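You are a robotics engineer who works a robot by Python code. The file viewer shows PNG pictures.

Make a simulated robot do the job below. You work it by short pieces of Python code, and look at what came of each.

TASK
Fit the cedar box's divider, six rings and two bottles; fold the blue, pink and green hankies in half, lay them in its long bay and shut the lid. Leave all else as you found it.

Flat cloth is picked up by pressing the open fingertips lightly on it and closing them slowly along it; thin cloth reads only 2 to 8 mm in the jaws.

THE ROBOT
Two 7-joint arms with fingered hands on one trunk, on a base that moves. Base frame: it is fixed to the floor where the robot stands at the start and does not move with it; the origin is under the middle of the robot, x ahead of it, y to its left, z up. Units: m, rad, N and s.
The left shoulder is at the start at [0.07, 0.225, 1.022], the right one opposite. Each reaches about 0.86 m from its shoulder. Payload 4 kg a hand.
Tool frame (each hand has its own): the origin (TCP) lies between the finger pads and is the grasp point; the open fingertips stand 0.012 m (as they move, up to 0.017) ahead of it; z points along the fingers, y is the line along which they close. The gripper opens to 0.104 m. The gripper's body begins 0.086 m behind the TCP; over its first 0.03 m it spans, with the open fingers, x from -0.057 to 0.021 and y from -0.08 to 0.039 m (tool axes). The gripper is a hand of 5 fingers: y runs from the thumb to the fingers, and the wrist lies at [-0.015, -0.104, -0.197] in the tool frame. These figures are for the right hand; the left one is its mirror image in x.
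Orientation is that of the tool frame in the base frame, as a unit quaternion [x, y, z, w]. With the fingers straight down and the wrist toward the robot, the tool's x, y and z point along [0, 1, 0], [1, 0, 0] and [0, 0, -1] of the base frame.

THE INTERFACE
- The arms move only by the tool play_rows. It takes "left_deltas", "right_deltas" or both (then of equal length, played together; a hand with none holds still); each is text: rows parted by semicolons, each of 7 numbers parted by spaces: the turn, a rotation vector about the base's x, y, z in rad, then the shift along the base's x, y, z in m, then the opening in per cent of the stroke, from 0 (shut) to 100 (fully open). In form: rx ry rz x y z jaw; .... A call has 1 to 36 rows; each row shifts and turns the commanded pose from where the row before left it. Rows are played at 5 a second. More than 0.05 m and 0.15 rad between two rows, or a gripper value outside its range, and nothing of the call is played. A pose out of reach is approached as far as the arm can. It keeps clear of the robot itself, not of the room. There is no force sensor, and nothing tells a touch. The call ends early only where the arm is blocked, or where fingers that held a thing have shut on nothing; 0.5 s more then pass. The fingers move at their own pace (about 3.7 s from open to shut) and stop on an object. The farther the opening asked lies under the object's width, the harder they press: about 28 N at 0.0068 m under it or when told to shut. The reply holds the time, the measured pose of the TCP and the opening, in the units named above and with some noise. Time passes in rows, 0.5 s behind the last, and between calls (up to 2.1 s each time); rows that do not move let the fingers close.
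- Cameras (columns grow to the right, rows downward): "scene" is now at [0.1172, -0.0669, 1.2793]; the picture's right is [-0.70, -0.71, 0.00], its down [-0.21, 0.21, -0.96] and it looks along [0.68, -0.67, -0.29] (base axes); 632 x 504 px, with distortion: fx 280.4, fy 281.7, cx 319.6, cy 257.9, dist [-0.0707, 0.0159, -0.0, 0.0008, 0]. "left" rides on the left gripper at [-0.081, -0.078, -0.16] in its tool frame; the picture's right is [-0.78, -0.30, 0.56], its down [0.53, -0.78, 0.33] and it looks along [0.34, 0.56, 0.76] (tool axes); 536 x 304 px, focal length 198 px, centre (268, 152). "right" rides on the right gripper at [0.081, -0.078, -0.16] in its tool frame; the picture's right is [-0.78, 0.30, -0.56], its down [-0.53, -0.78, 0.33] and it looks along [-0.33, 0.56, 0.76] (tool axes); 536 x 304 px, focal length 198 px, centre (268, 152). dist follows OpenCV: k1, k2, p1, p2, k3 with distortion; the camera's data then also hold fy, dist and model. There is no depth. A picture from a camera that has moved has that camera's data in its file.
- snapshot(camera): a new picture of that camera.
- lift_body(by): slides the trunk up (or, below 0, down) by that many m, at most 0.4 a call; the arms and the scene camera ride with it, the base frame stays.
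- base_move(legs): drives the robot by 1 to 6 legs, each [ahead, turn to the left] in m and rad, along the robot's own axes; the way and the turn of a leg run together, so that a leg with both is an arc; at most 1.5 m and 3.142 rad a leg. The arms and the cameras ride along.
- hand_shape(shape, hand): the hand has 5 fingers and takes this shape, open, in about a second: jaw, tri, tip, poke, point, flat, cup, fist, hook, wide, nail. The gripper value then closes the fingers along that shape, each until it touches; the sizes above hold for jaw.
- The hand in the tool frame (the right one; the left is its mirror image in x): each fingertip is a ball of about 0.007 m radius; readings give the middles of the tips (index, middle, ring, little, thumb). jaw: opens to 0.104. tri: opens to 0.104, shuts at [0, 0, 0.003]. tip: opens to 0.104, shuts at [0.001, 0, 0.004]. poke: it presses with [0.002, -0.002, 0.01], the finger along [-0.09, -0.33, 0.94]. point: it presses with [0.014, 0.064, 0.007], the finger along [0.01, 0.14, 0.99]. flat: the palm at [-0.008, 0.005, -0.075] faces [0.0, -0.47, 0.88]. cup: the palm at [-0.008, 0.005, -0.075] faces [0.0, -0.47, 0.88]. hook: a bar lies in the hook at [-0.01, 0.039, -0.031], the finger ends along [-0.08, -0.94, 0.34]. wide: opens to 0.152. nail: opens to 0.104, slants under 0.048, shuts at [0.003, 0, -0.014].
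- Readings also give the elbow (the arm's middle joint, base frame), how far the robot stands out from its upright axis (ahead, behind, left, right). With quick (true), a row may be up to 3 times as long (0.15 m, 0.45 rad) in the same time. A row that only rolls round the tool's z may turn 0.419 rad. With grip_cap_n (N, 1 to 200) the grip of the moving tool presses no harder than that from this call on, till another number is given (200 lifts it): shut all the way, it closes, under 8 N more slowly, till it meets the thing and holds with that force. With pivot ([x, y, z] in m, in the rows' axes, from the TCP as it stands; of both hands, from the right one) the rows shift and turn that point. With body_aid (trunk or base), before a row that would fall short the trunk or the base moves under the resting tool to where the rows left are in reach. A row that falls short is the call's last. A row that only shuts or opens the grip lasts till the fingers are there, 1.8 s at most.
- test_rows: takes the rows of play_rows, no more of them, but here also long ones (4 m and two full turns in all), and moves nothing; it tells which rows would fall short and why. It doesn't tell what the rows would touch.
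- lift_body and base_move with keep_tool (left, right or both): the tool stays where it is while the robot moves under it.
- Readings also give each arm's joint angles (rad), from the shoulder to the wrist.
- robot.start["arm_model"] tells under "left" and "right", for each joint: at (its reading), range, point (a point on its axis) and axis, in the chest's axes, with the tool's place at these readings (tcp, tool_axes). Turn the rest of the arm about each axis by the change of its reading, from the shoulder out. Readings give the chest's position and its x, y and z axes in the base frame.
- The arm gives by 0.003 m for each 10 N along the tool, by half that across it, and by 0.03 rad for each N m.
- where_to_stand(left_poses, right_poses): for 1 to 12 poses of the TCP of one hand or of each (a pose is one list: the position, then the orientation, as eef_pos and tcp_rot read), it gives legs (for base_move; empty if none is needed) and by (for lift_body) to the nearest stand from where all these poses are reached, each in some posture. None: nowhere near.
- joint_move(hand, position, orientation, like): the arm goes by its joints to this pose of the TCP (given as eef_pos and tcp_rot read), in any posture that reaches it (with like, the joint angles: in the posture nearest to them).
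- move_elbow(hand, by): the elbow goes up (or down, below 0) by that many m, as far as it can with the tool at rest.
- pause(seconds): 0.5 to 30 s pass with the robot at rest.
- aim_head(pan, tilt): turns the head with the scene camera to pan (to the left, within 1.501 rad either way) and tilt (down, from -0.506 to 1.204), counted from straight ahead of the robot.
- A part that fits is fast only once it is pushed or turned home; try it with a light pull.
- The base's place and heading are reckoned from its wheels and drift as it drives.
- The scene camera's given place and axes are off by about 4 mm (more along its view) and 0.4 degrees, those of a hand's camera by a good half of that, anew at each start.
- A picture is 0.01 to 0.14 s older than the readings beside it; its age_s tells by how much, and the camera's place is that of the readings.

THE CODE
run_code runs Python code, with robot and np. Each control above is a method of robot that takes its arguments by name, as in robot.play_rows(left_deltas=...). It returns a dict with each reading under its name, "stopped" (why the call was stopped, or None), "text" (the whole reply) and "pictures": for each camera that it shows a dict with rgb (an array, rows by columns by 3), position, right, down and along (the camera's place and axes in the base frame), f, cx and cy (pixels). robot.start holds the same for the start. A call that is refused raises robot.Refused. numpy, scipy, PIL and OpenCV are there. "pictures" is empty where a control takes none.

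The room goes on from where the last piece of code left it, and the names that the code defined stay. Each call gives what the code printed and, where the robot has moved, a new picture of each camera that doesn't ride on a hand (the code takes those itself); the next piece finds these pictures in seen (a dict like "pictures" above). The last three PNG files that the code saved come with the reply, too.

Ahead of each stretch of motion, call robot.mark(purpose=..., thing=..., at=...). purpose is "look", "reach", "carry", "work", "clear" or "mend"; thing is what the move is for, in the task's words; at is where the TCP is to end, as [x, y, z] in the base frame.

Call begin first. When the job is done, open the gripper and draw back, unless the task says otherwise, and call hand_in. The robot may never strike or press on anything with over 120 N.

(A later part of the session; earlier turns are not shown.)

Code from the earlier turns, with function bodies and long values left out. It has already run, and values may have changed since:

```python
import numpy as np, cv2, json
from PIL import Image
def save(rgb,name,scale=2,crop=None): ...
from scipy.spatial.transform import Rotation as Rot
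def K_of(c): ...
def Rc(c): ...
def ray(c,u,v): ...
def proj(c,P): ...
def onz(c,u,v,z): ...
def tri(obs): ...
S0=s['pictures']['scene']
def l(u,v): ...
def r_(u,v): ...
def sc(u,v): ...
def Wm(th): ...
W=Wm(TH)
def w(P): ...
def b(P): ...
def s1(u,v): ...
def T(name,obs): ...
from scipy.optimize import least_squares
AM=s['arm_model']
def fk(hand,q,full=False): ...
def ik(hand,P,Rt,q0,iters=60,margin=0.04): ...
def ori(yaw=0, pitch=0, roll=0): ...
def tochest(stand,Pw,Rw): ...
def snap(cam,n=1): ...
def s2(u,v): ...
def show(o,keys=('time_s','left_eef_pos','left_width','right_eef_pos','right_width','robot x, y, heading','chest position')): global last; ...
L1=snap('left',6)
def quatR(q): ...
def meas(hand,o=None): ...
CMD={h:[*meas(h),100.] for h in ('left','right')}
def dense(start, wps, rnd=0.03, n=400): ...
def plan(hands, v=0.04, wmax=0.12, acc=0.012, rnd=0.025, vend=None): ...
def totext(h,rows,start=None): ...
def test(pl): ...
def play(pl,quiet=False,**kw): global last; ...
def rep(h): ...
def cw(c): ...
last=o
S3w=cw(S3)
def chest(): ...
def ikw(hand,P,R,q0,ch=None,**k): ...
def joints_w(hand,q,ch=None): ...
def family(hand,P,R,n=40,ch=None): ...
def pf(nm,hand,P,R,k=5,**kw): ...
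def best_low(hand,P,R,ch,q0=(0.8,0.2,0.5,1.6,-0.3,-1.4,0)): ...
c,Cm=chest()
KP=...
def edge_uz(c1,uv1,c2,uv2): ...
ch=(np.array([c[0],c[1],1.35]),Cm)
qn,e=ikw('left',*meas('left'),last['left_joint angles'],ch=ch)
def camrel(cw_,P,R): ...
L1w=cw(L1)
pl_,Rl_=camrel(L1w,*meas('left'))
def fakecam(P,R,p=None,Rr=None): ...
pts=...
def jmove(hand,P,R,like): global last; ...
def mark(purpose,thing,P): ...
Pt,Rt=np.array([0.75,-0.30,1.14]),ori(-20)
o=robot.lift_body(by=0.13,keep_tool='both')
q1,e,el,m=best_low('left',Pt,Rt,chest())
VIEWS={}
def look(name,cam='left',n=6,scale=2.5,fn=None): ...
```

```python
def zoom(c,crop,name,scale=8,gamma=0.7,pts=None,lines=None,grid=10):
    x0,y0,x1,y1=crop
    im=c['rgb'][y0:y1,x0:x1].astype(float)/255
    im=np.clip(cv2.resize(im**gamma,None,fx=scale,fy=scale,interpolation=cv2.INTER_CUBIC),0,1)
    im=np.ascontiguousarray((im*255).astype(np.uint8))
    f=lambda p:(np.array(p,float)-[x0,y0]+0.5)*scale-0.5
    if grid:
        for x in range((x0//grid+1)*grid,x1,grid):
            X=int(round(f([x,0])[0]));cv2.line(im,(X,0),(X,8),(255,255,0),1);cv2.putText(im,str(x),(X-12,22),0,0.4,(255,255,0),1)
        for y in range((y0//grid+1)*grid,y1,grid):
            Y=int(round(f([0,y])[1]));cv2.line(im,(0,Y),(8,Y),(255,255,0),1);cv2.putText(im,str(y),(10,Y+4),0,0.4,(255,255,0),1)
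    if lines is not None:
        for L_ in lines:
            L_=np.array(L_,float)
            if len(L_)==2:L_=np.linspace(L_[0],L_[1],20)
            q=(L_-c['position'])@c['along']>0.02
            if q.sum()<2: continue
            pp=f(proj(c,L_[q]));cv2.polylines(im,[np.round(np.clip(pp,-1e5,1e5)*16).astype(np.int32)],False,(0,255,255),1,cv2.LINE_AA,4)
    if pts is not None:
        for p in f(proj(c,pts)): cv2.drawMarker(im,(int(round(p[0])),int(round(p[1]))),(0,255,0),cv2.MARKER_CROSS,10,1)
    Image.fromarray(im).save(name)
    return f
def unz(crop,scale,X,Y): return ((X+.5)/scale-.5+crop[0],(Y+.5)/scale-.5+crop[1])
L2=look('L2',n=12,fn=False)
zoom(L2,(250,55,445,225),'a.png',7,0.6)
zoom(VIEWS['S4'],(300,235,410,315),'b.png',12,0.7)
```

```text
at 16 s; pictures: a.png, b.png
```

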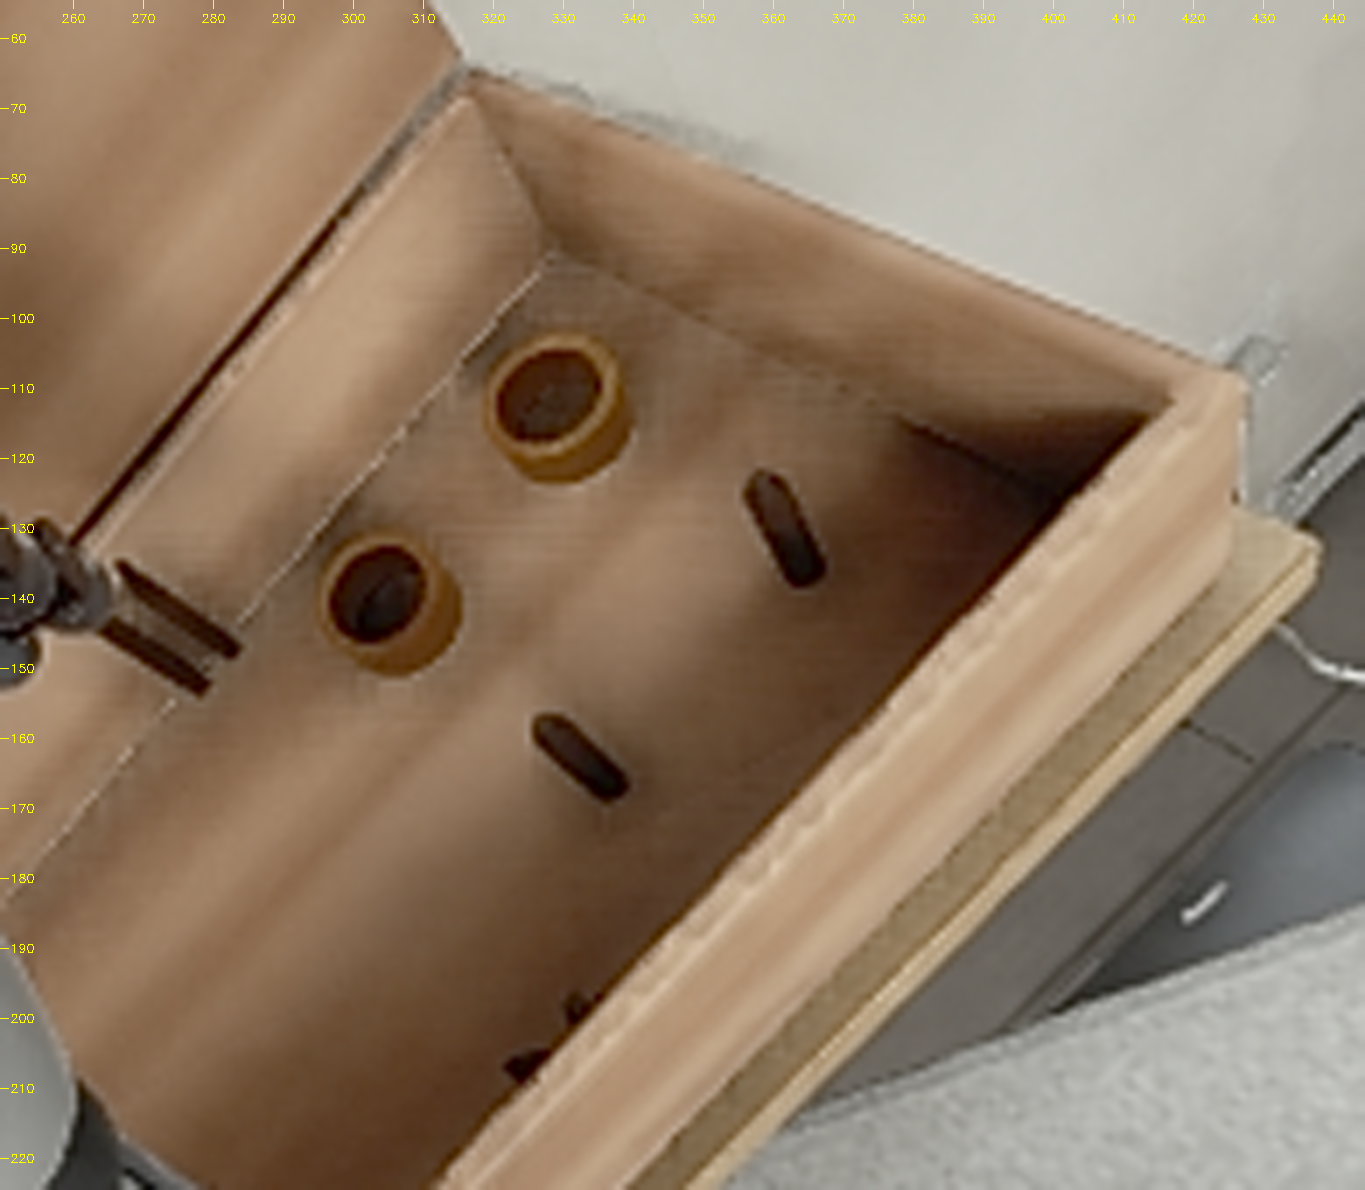

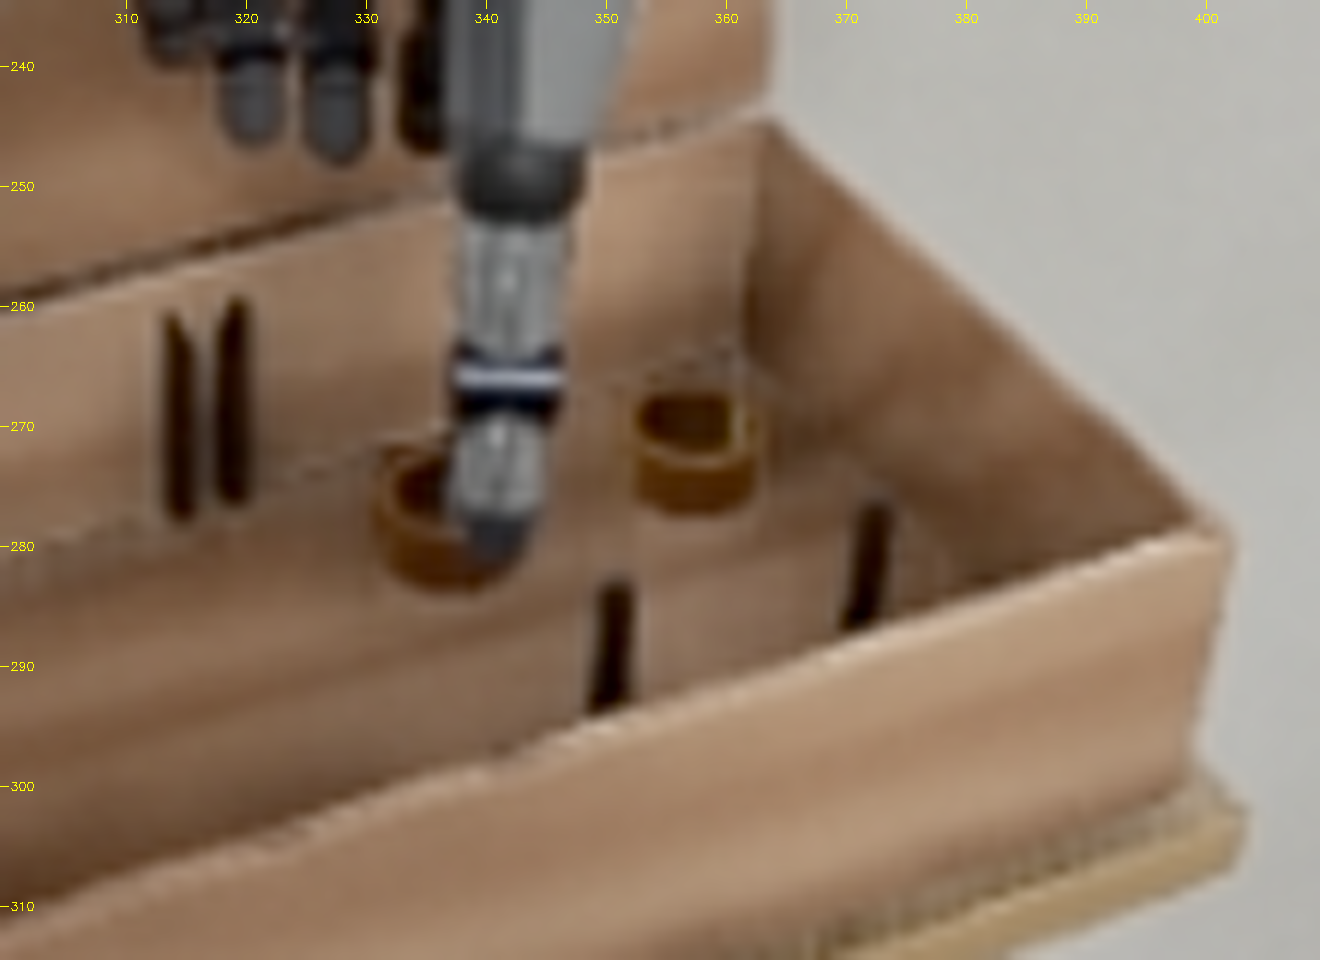

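```python
mark('reach','divider',[0.75,-0.30,1.14])
o=robot.lift_body(by=0.10,keep_tool='left');show(o);print(o['text'][:300]);rep('left')
CMD['right'][0],CMD['right'][1]=meas('right')
pl=plan({'left':[([0.76,-0.08,1.14],ori(-15),None),([0.80,0.14,1.13],ori(0,10),None),([0.91,0.12,1.05],ori(0,15),None)]})
o=test(pl)
```

```text
stopped: None {'time_s': 18.0, 'left_eef_pos': [0.6209, -0.5173, 1.1396], 'left_width': 0.1036, 'right_eef_pos': [-0.1585, -0.5321, 1.4387], 'right_width': 0.1036, 'robot x, y, heading': [0.1969, -0.0367, -1.209], 'chest position': [0.2003, -0.0378, 1.3511]}
time_s: 18.0
left_eef_pos: [0.6209, -0.5173, 1.1396]
left_tcp_rot: [0.899, 0.438, 0.001, 0.0]
left_width: 0.1036
left_shape: jaw
left_fingertips: [[-0.0058, 0.0576, 0.0025], [0.0107, 0.0589, 0.0038], [0.0272, 0.0601, 0.0002], [0.0424, 0.0577, -0.0195], [0.0002, -0.059, 0.0021]]
left_joint angles: [1
t=18.0 left: P [ 0.7504 -0.3001  1.1396] err mm [ 0.4 -0.1 -0.4] rot err deg [ 0.1 -0.1 -0. ] w 0.1036 elbow [0.733 0.043 1.264] q [1.203, 0.698, -1.124, 1.787, 0.674, -1.752, 1.391] chest z 1.3511
17 rows: every row is in reach
left fingertips at the last pose, as now bent (base frame): [[0.955, -0.19, 1.062], [0.961, -0.175, 1.061], [0.966, -0.158, 1.065], [0.964, -0.142, 1.083], [0.849, -0.15, 1.033]]
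at 18 s; pictures: scene
```

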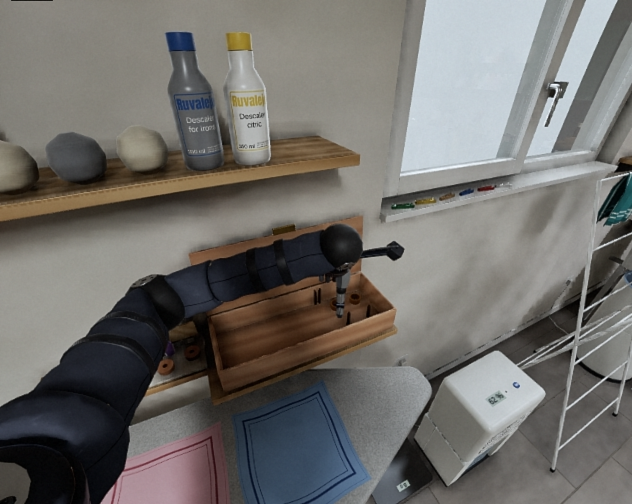

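```python
mark('reach','divider',[0.76,-0.10,1.14])
last=robot.move_elbow(hand='left',by=-0.15);print(last['stopped']);rep('left')
pl=plan({'left':[([0.78,-0.14,1.14],ori(-40),70)]})
o=test(pl)
```

```text
None
t=19.8 left: P [ 0.7501 -0.2999  1.1399] err mm [ 0.1  0.1 -0.1] rot err deg [ 0.1 -0.1 -0. ] w 0.1036 elbow [ 0.602 -0.038  1.117] q [0.719, 0.157, -0.276, 1.787, -0.129, -1.963, 0.651] chest z 1.3504
7 rows: every row is in reach
left fingertips at the last pose, as now bent (base frame): [[0.724, -0.427, 1.137], [0.739, -0.418, 1.136], [0.754, -0.41, 1.14], [0.765, -0.4, 1.159], [0.667, -0.324, 1.138]]
at 20 s; pictures: scene
```

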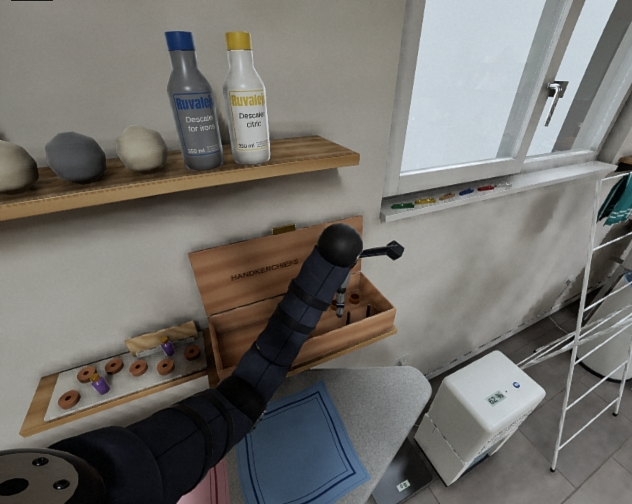

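```python
S5=look('S5','scene',6,fn=False)
zoom(S5,(15,310,225,440),'b.png',7,0.8)
P,R=[0.80,-0.16,1.13],ori(-15,10)
pl=plan({'left':[(P,R,70)]});o=test(pl)
mark('reach','divider',P)
play(pl)
L3=look('L3',n=10)
```

```text
6 rows: every row is in reach
left fingertips at the last pose, as now bent (base frame): [[0.756, -0.436, 1.137], [0.767, -0.422, 1.136], [0.776, -0.408, 1.14], [0.779, -0.392, 1.159], [0.663, -0.368, 1.118]]
t=21.5 left: P [ 0.7999 -0.1596  1.1299] err mm [-0.1  0.4 -0.1] rot err deg [ 0.   0.1 -0.1] w 0.071 elbow [0.614 0.098 1.083] q [0.389, 0.445, -0.073, 2.161, -0.044, -1.871, 0.658] chest z 1.351
at 22 s; pictures: scene, b.png, L3.png
```

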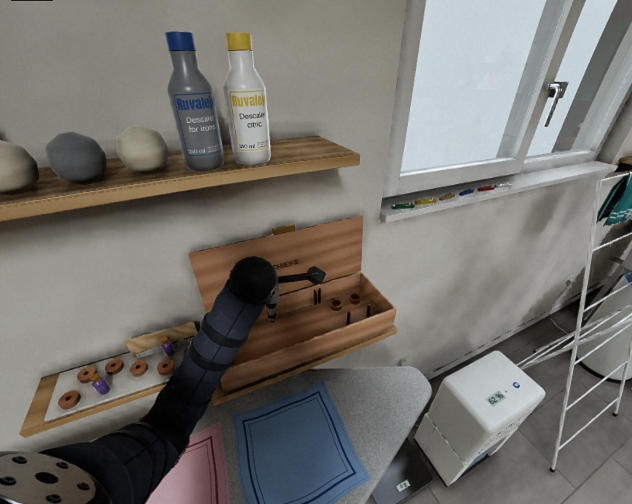

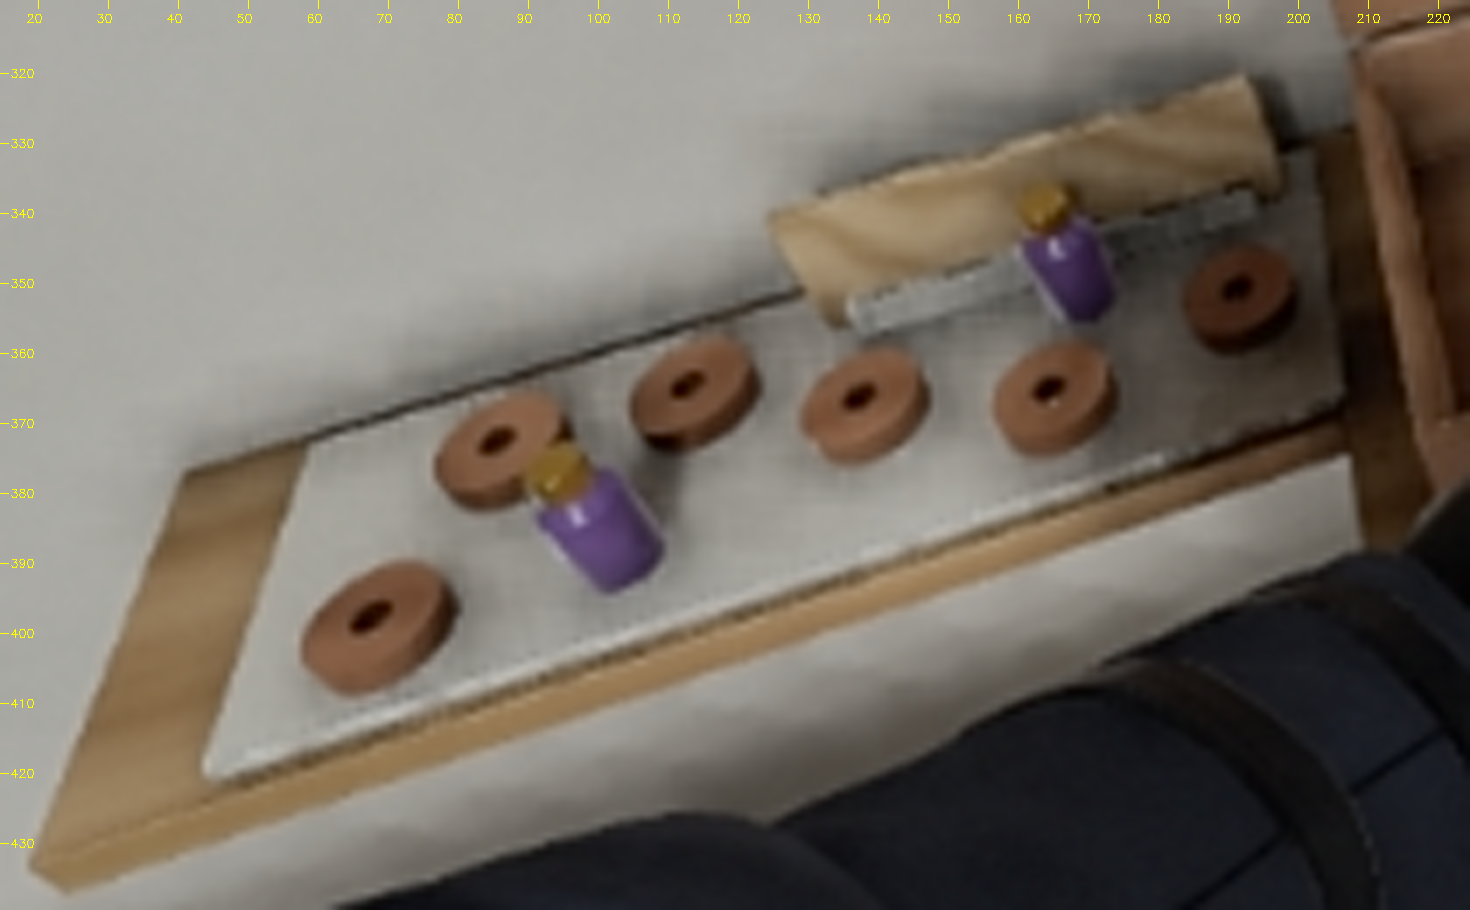

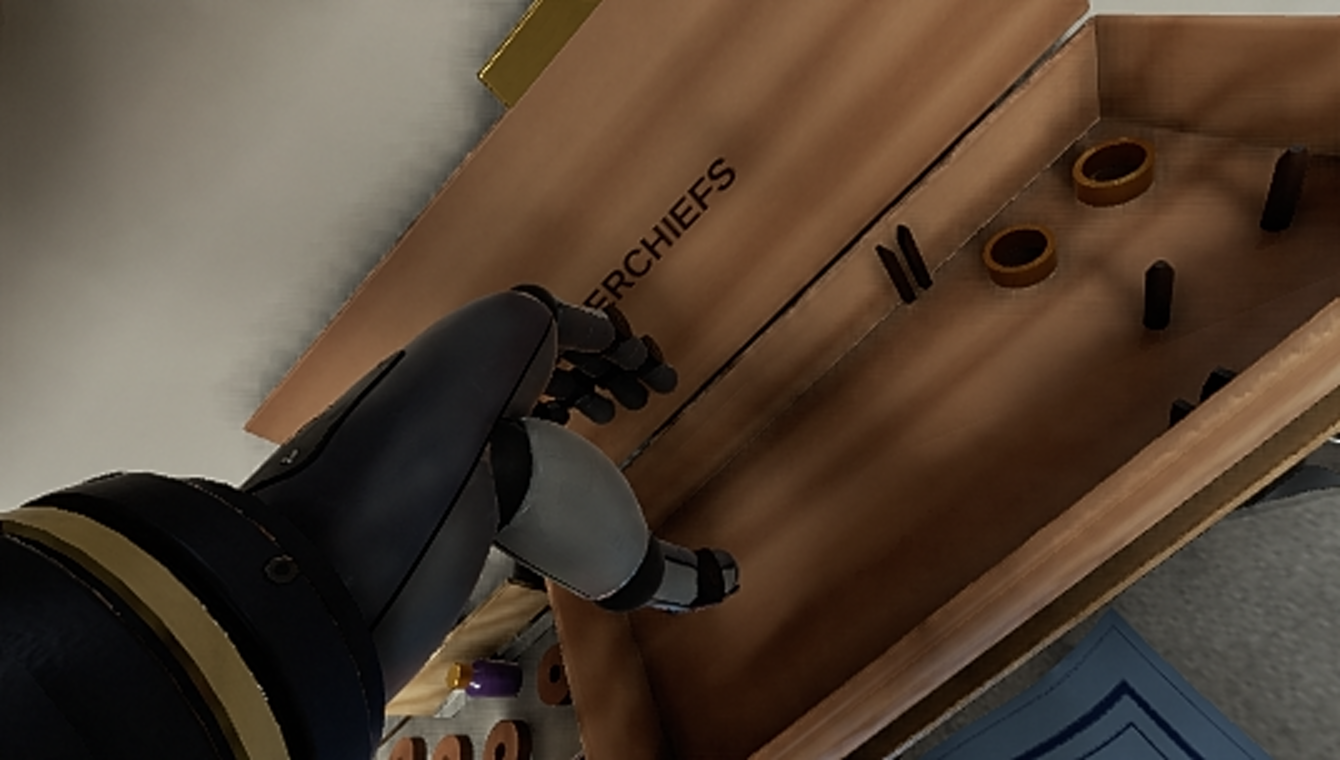

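```python
zoom(L3,(340,0,536,185),'a.png',7,0.55)
S6=look('S6','scene',6,fn=False)
zoom(S6,(300,260,410,345),'b.png',12,0.7)
P,R=[0.83,0.15,1.11],ori(0,15)
pl=plan({'left':[([0.80,0.0,1.125],ori(-8,13),55),(P,R,40)]});o=test(pl)
mark('reach','divider',P)
play(pl)
L4=look('L4',n=10)
```

```text
11 rows: every row is in reach
left fingertips at the last pose, as now bent (base frame): [[0.872, -0.132, 1.117], [0.88, -0.116, 1.117], [0.884, -0.101, 1.121], [0.888, -0.085, 1.135], [0.799, -0.102, 1.096]]
t=24.3 left: P [0.8297 0.151  1.1102] err mm [-0.3  1.   0.2] rot err deg [-0.1  0.3  0.1] w 0.0424 elbow [0.474 0.285 1.074] q [-0.391, 0.419, 0.972, 2.388, 0.353, -1.513, 0.422] chest z 1.3505
at 24 s; pictures: scene, a.png, b.png, L4.png
```

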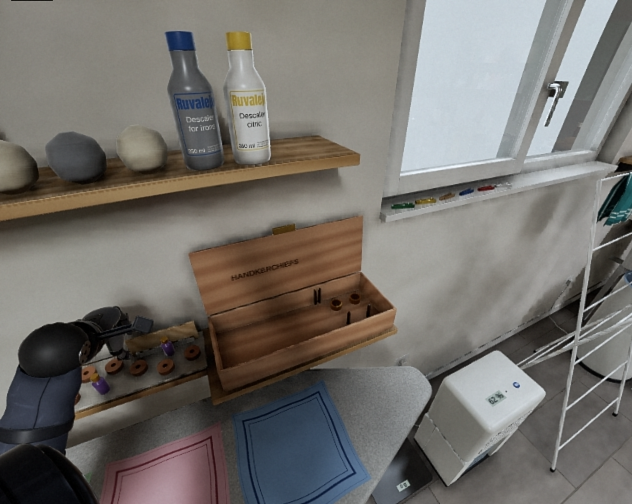

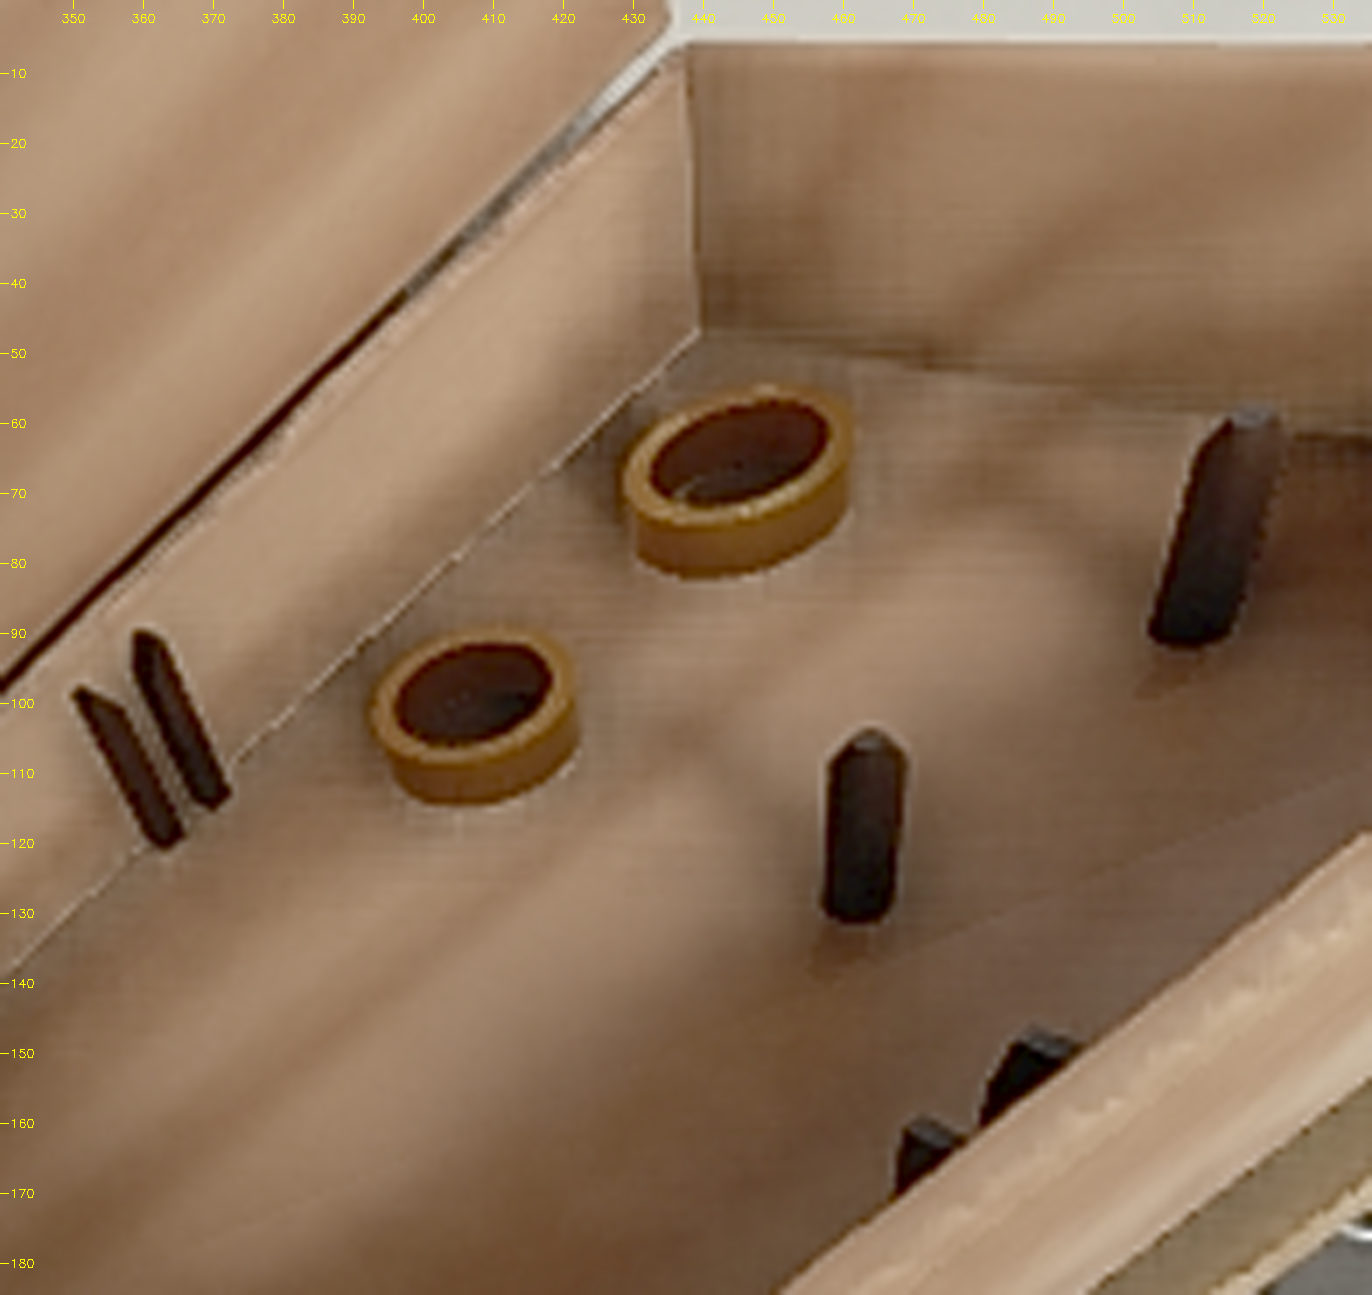

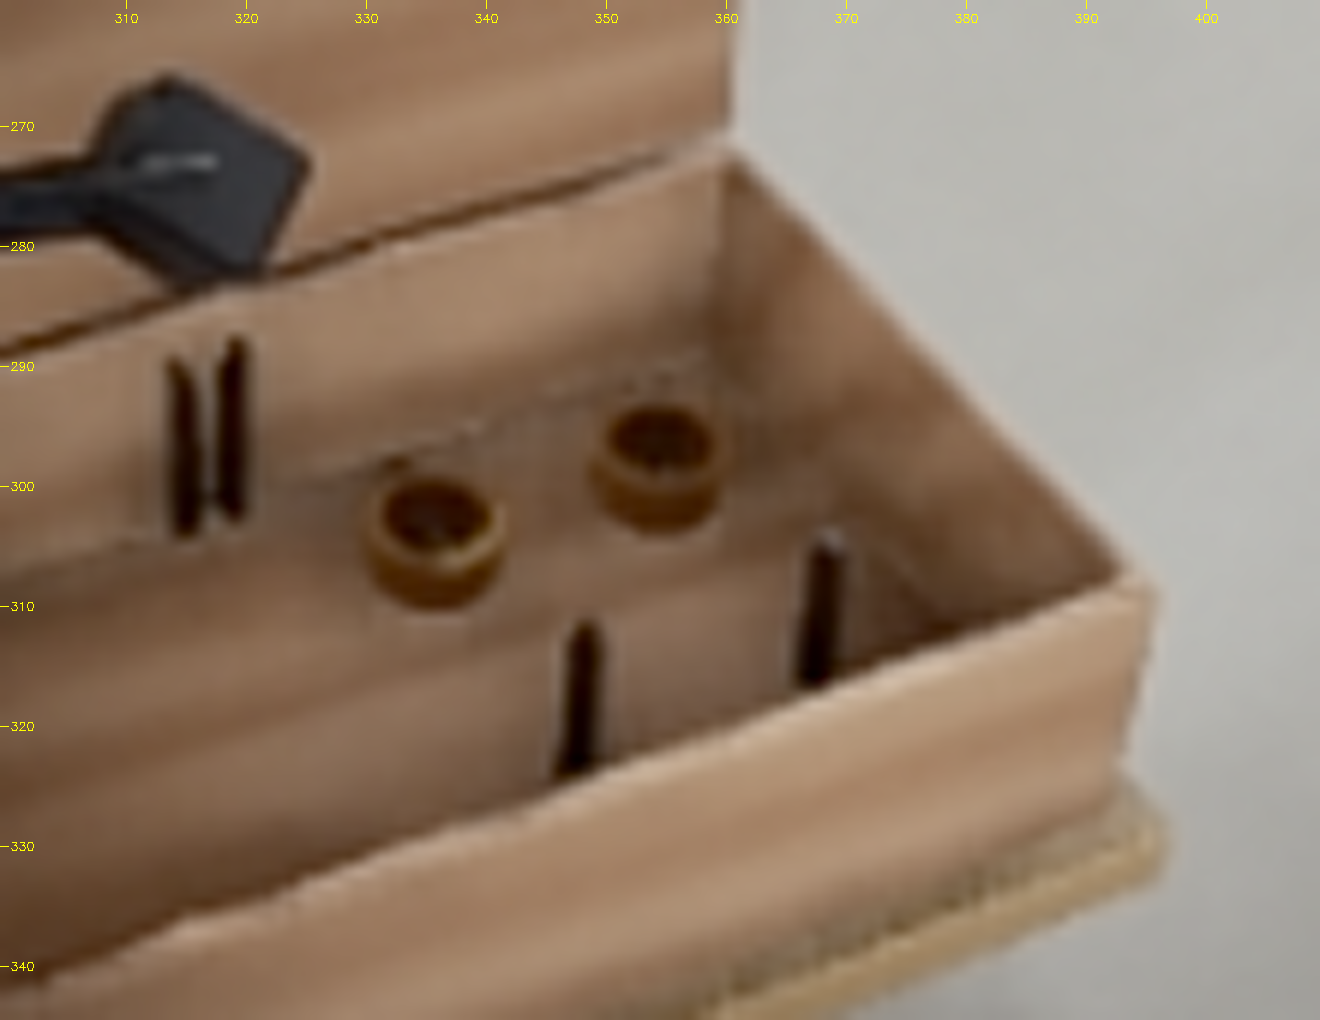

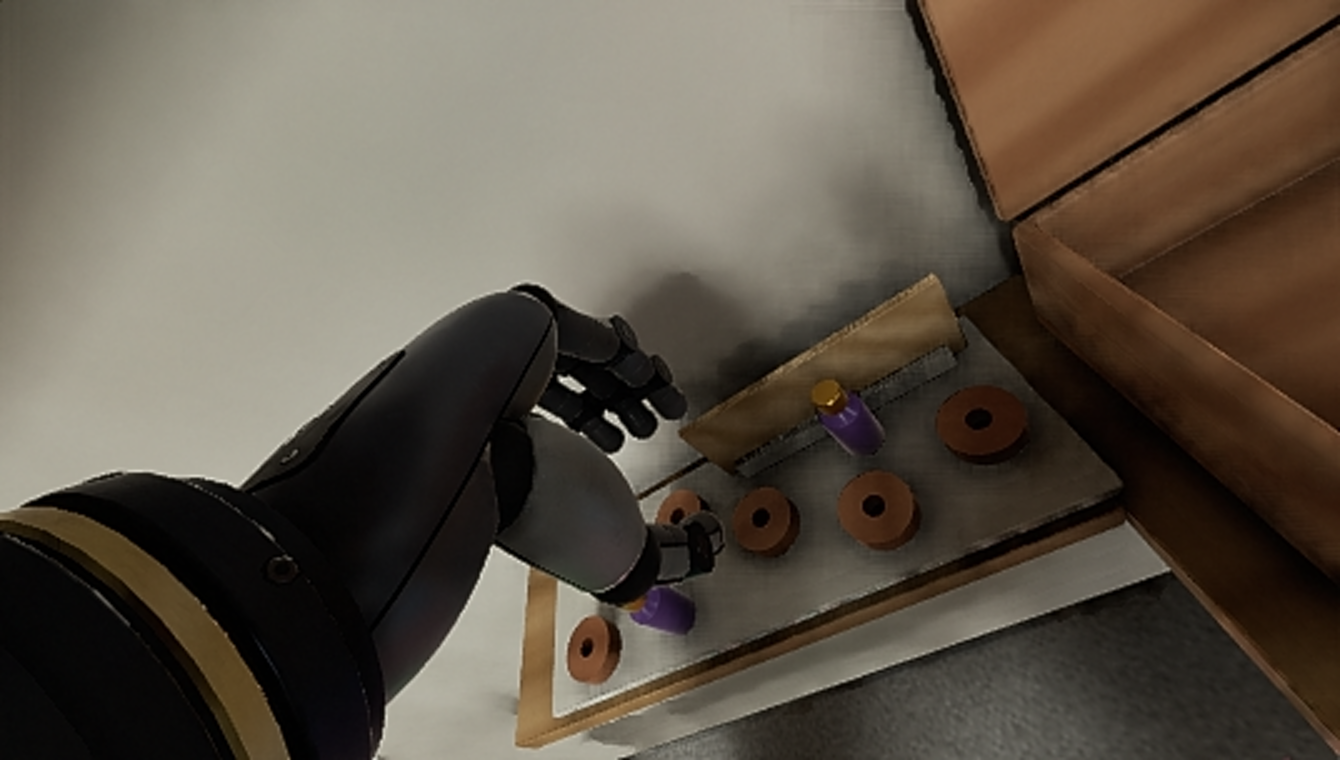

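```python
S7=look('S7','scene',6,fn=False)
zoom(L4,(215,75,465,285),'a.png',6,0.55)
zoom(L3,(140,200,260,304),'b.png',10,0.55)
zoom(S7,(175,205,405,410),'c.png',6,0.7)
```

```text
at 24 s; pictures: a.png, b.png, c.png
```

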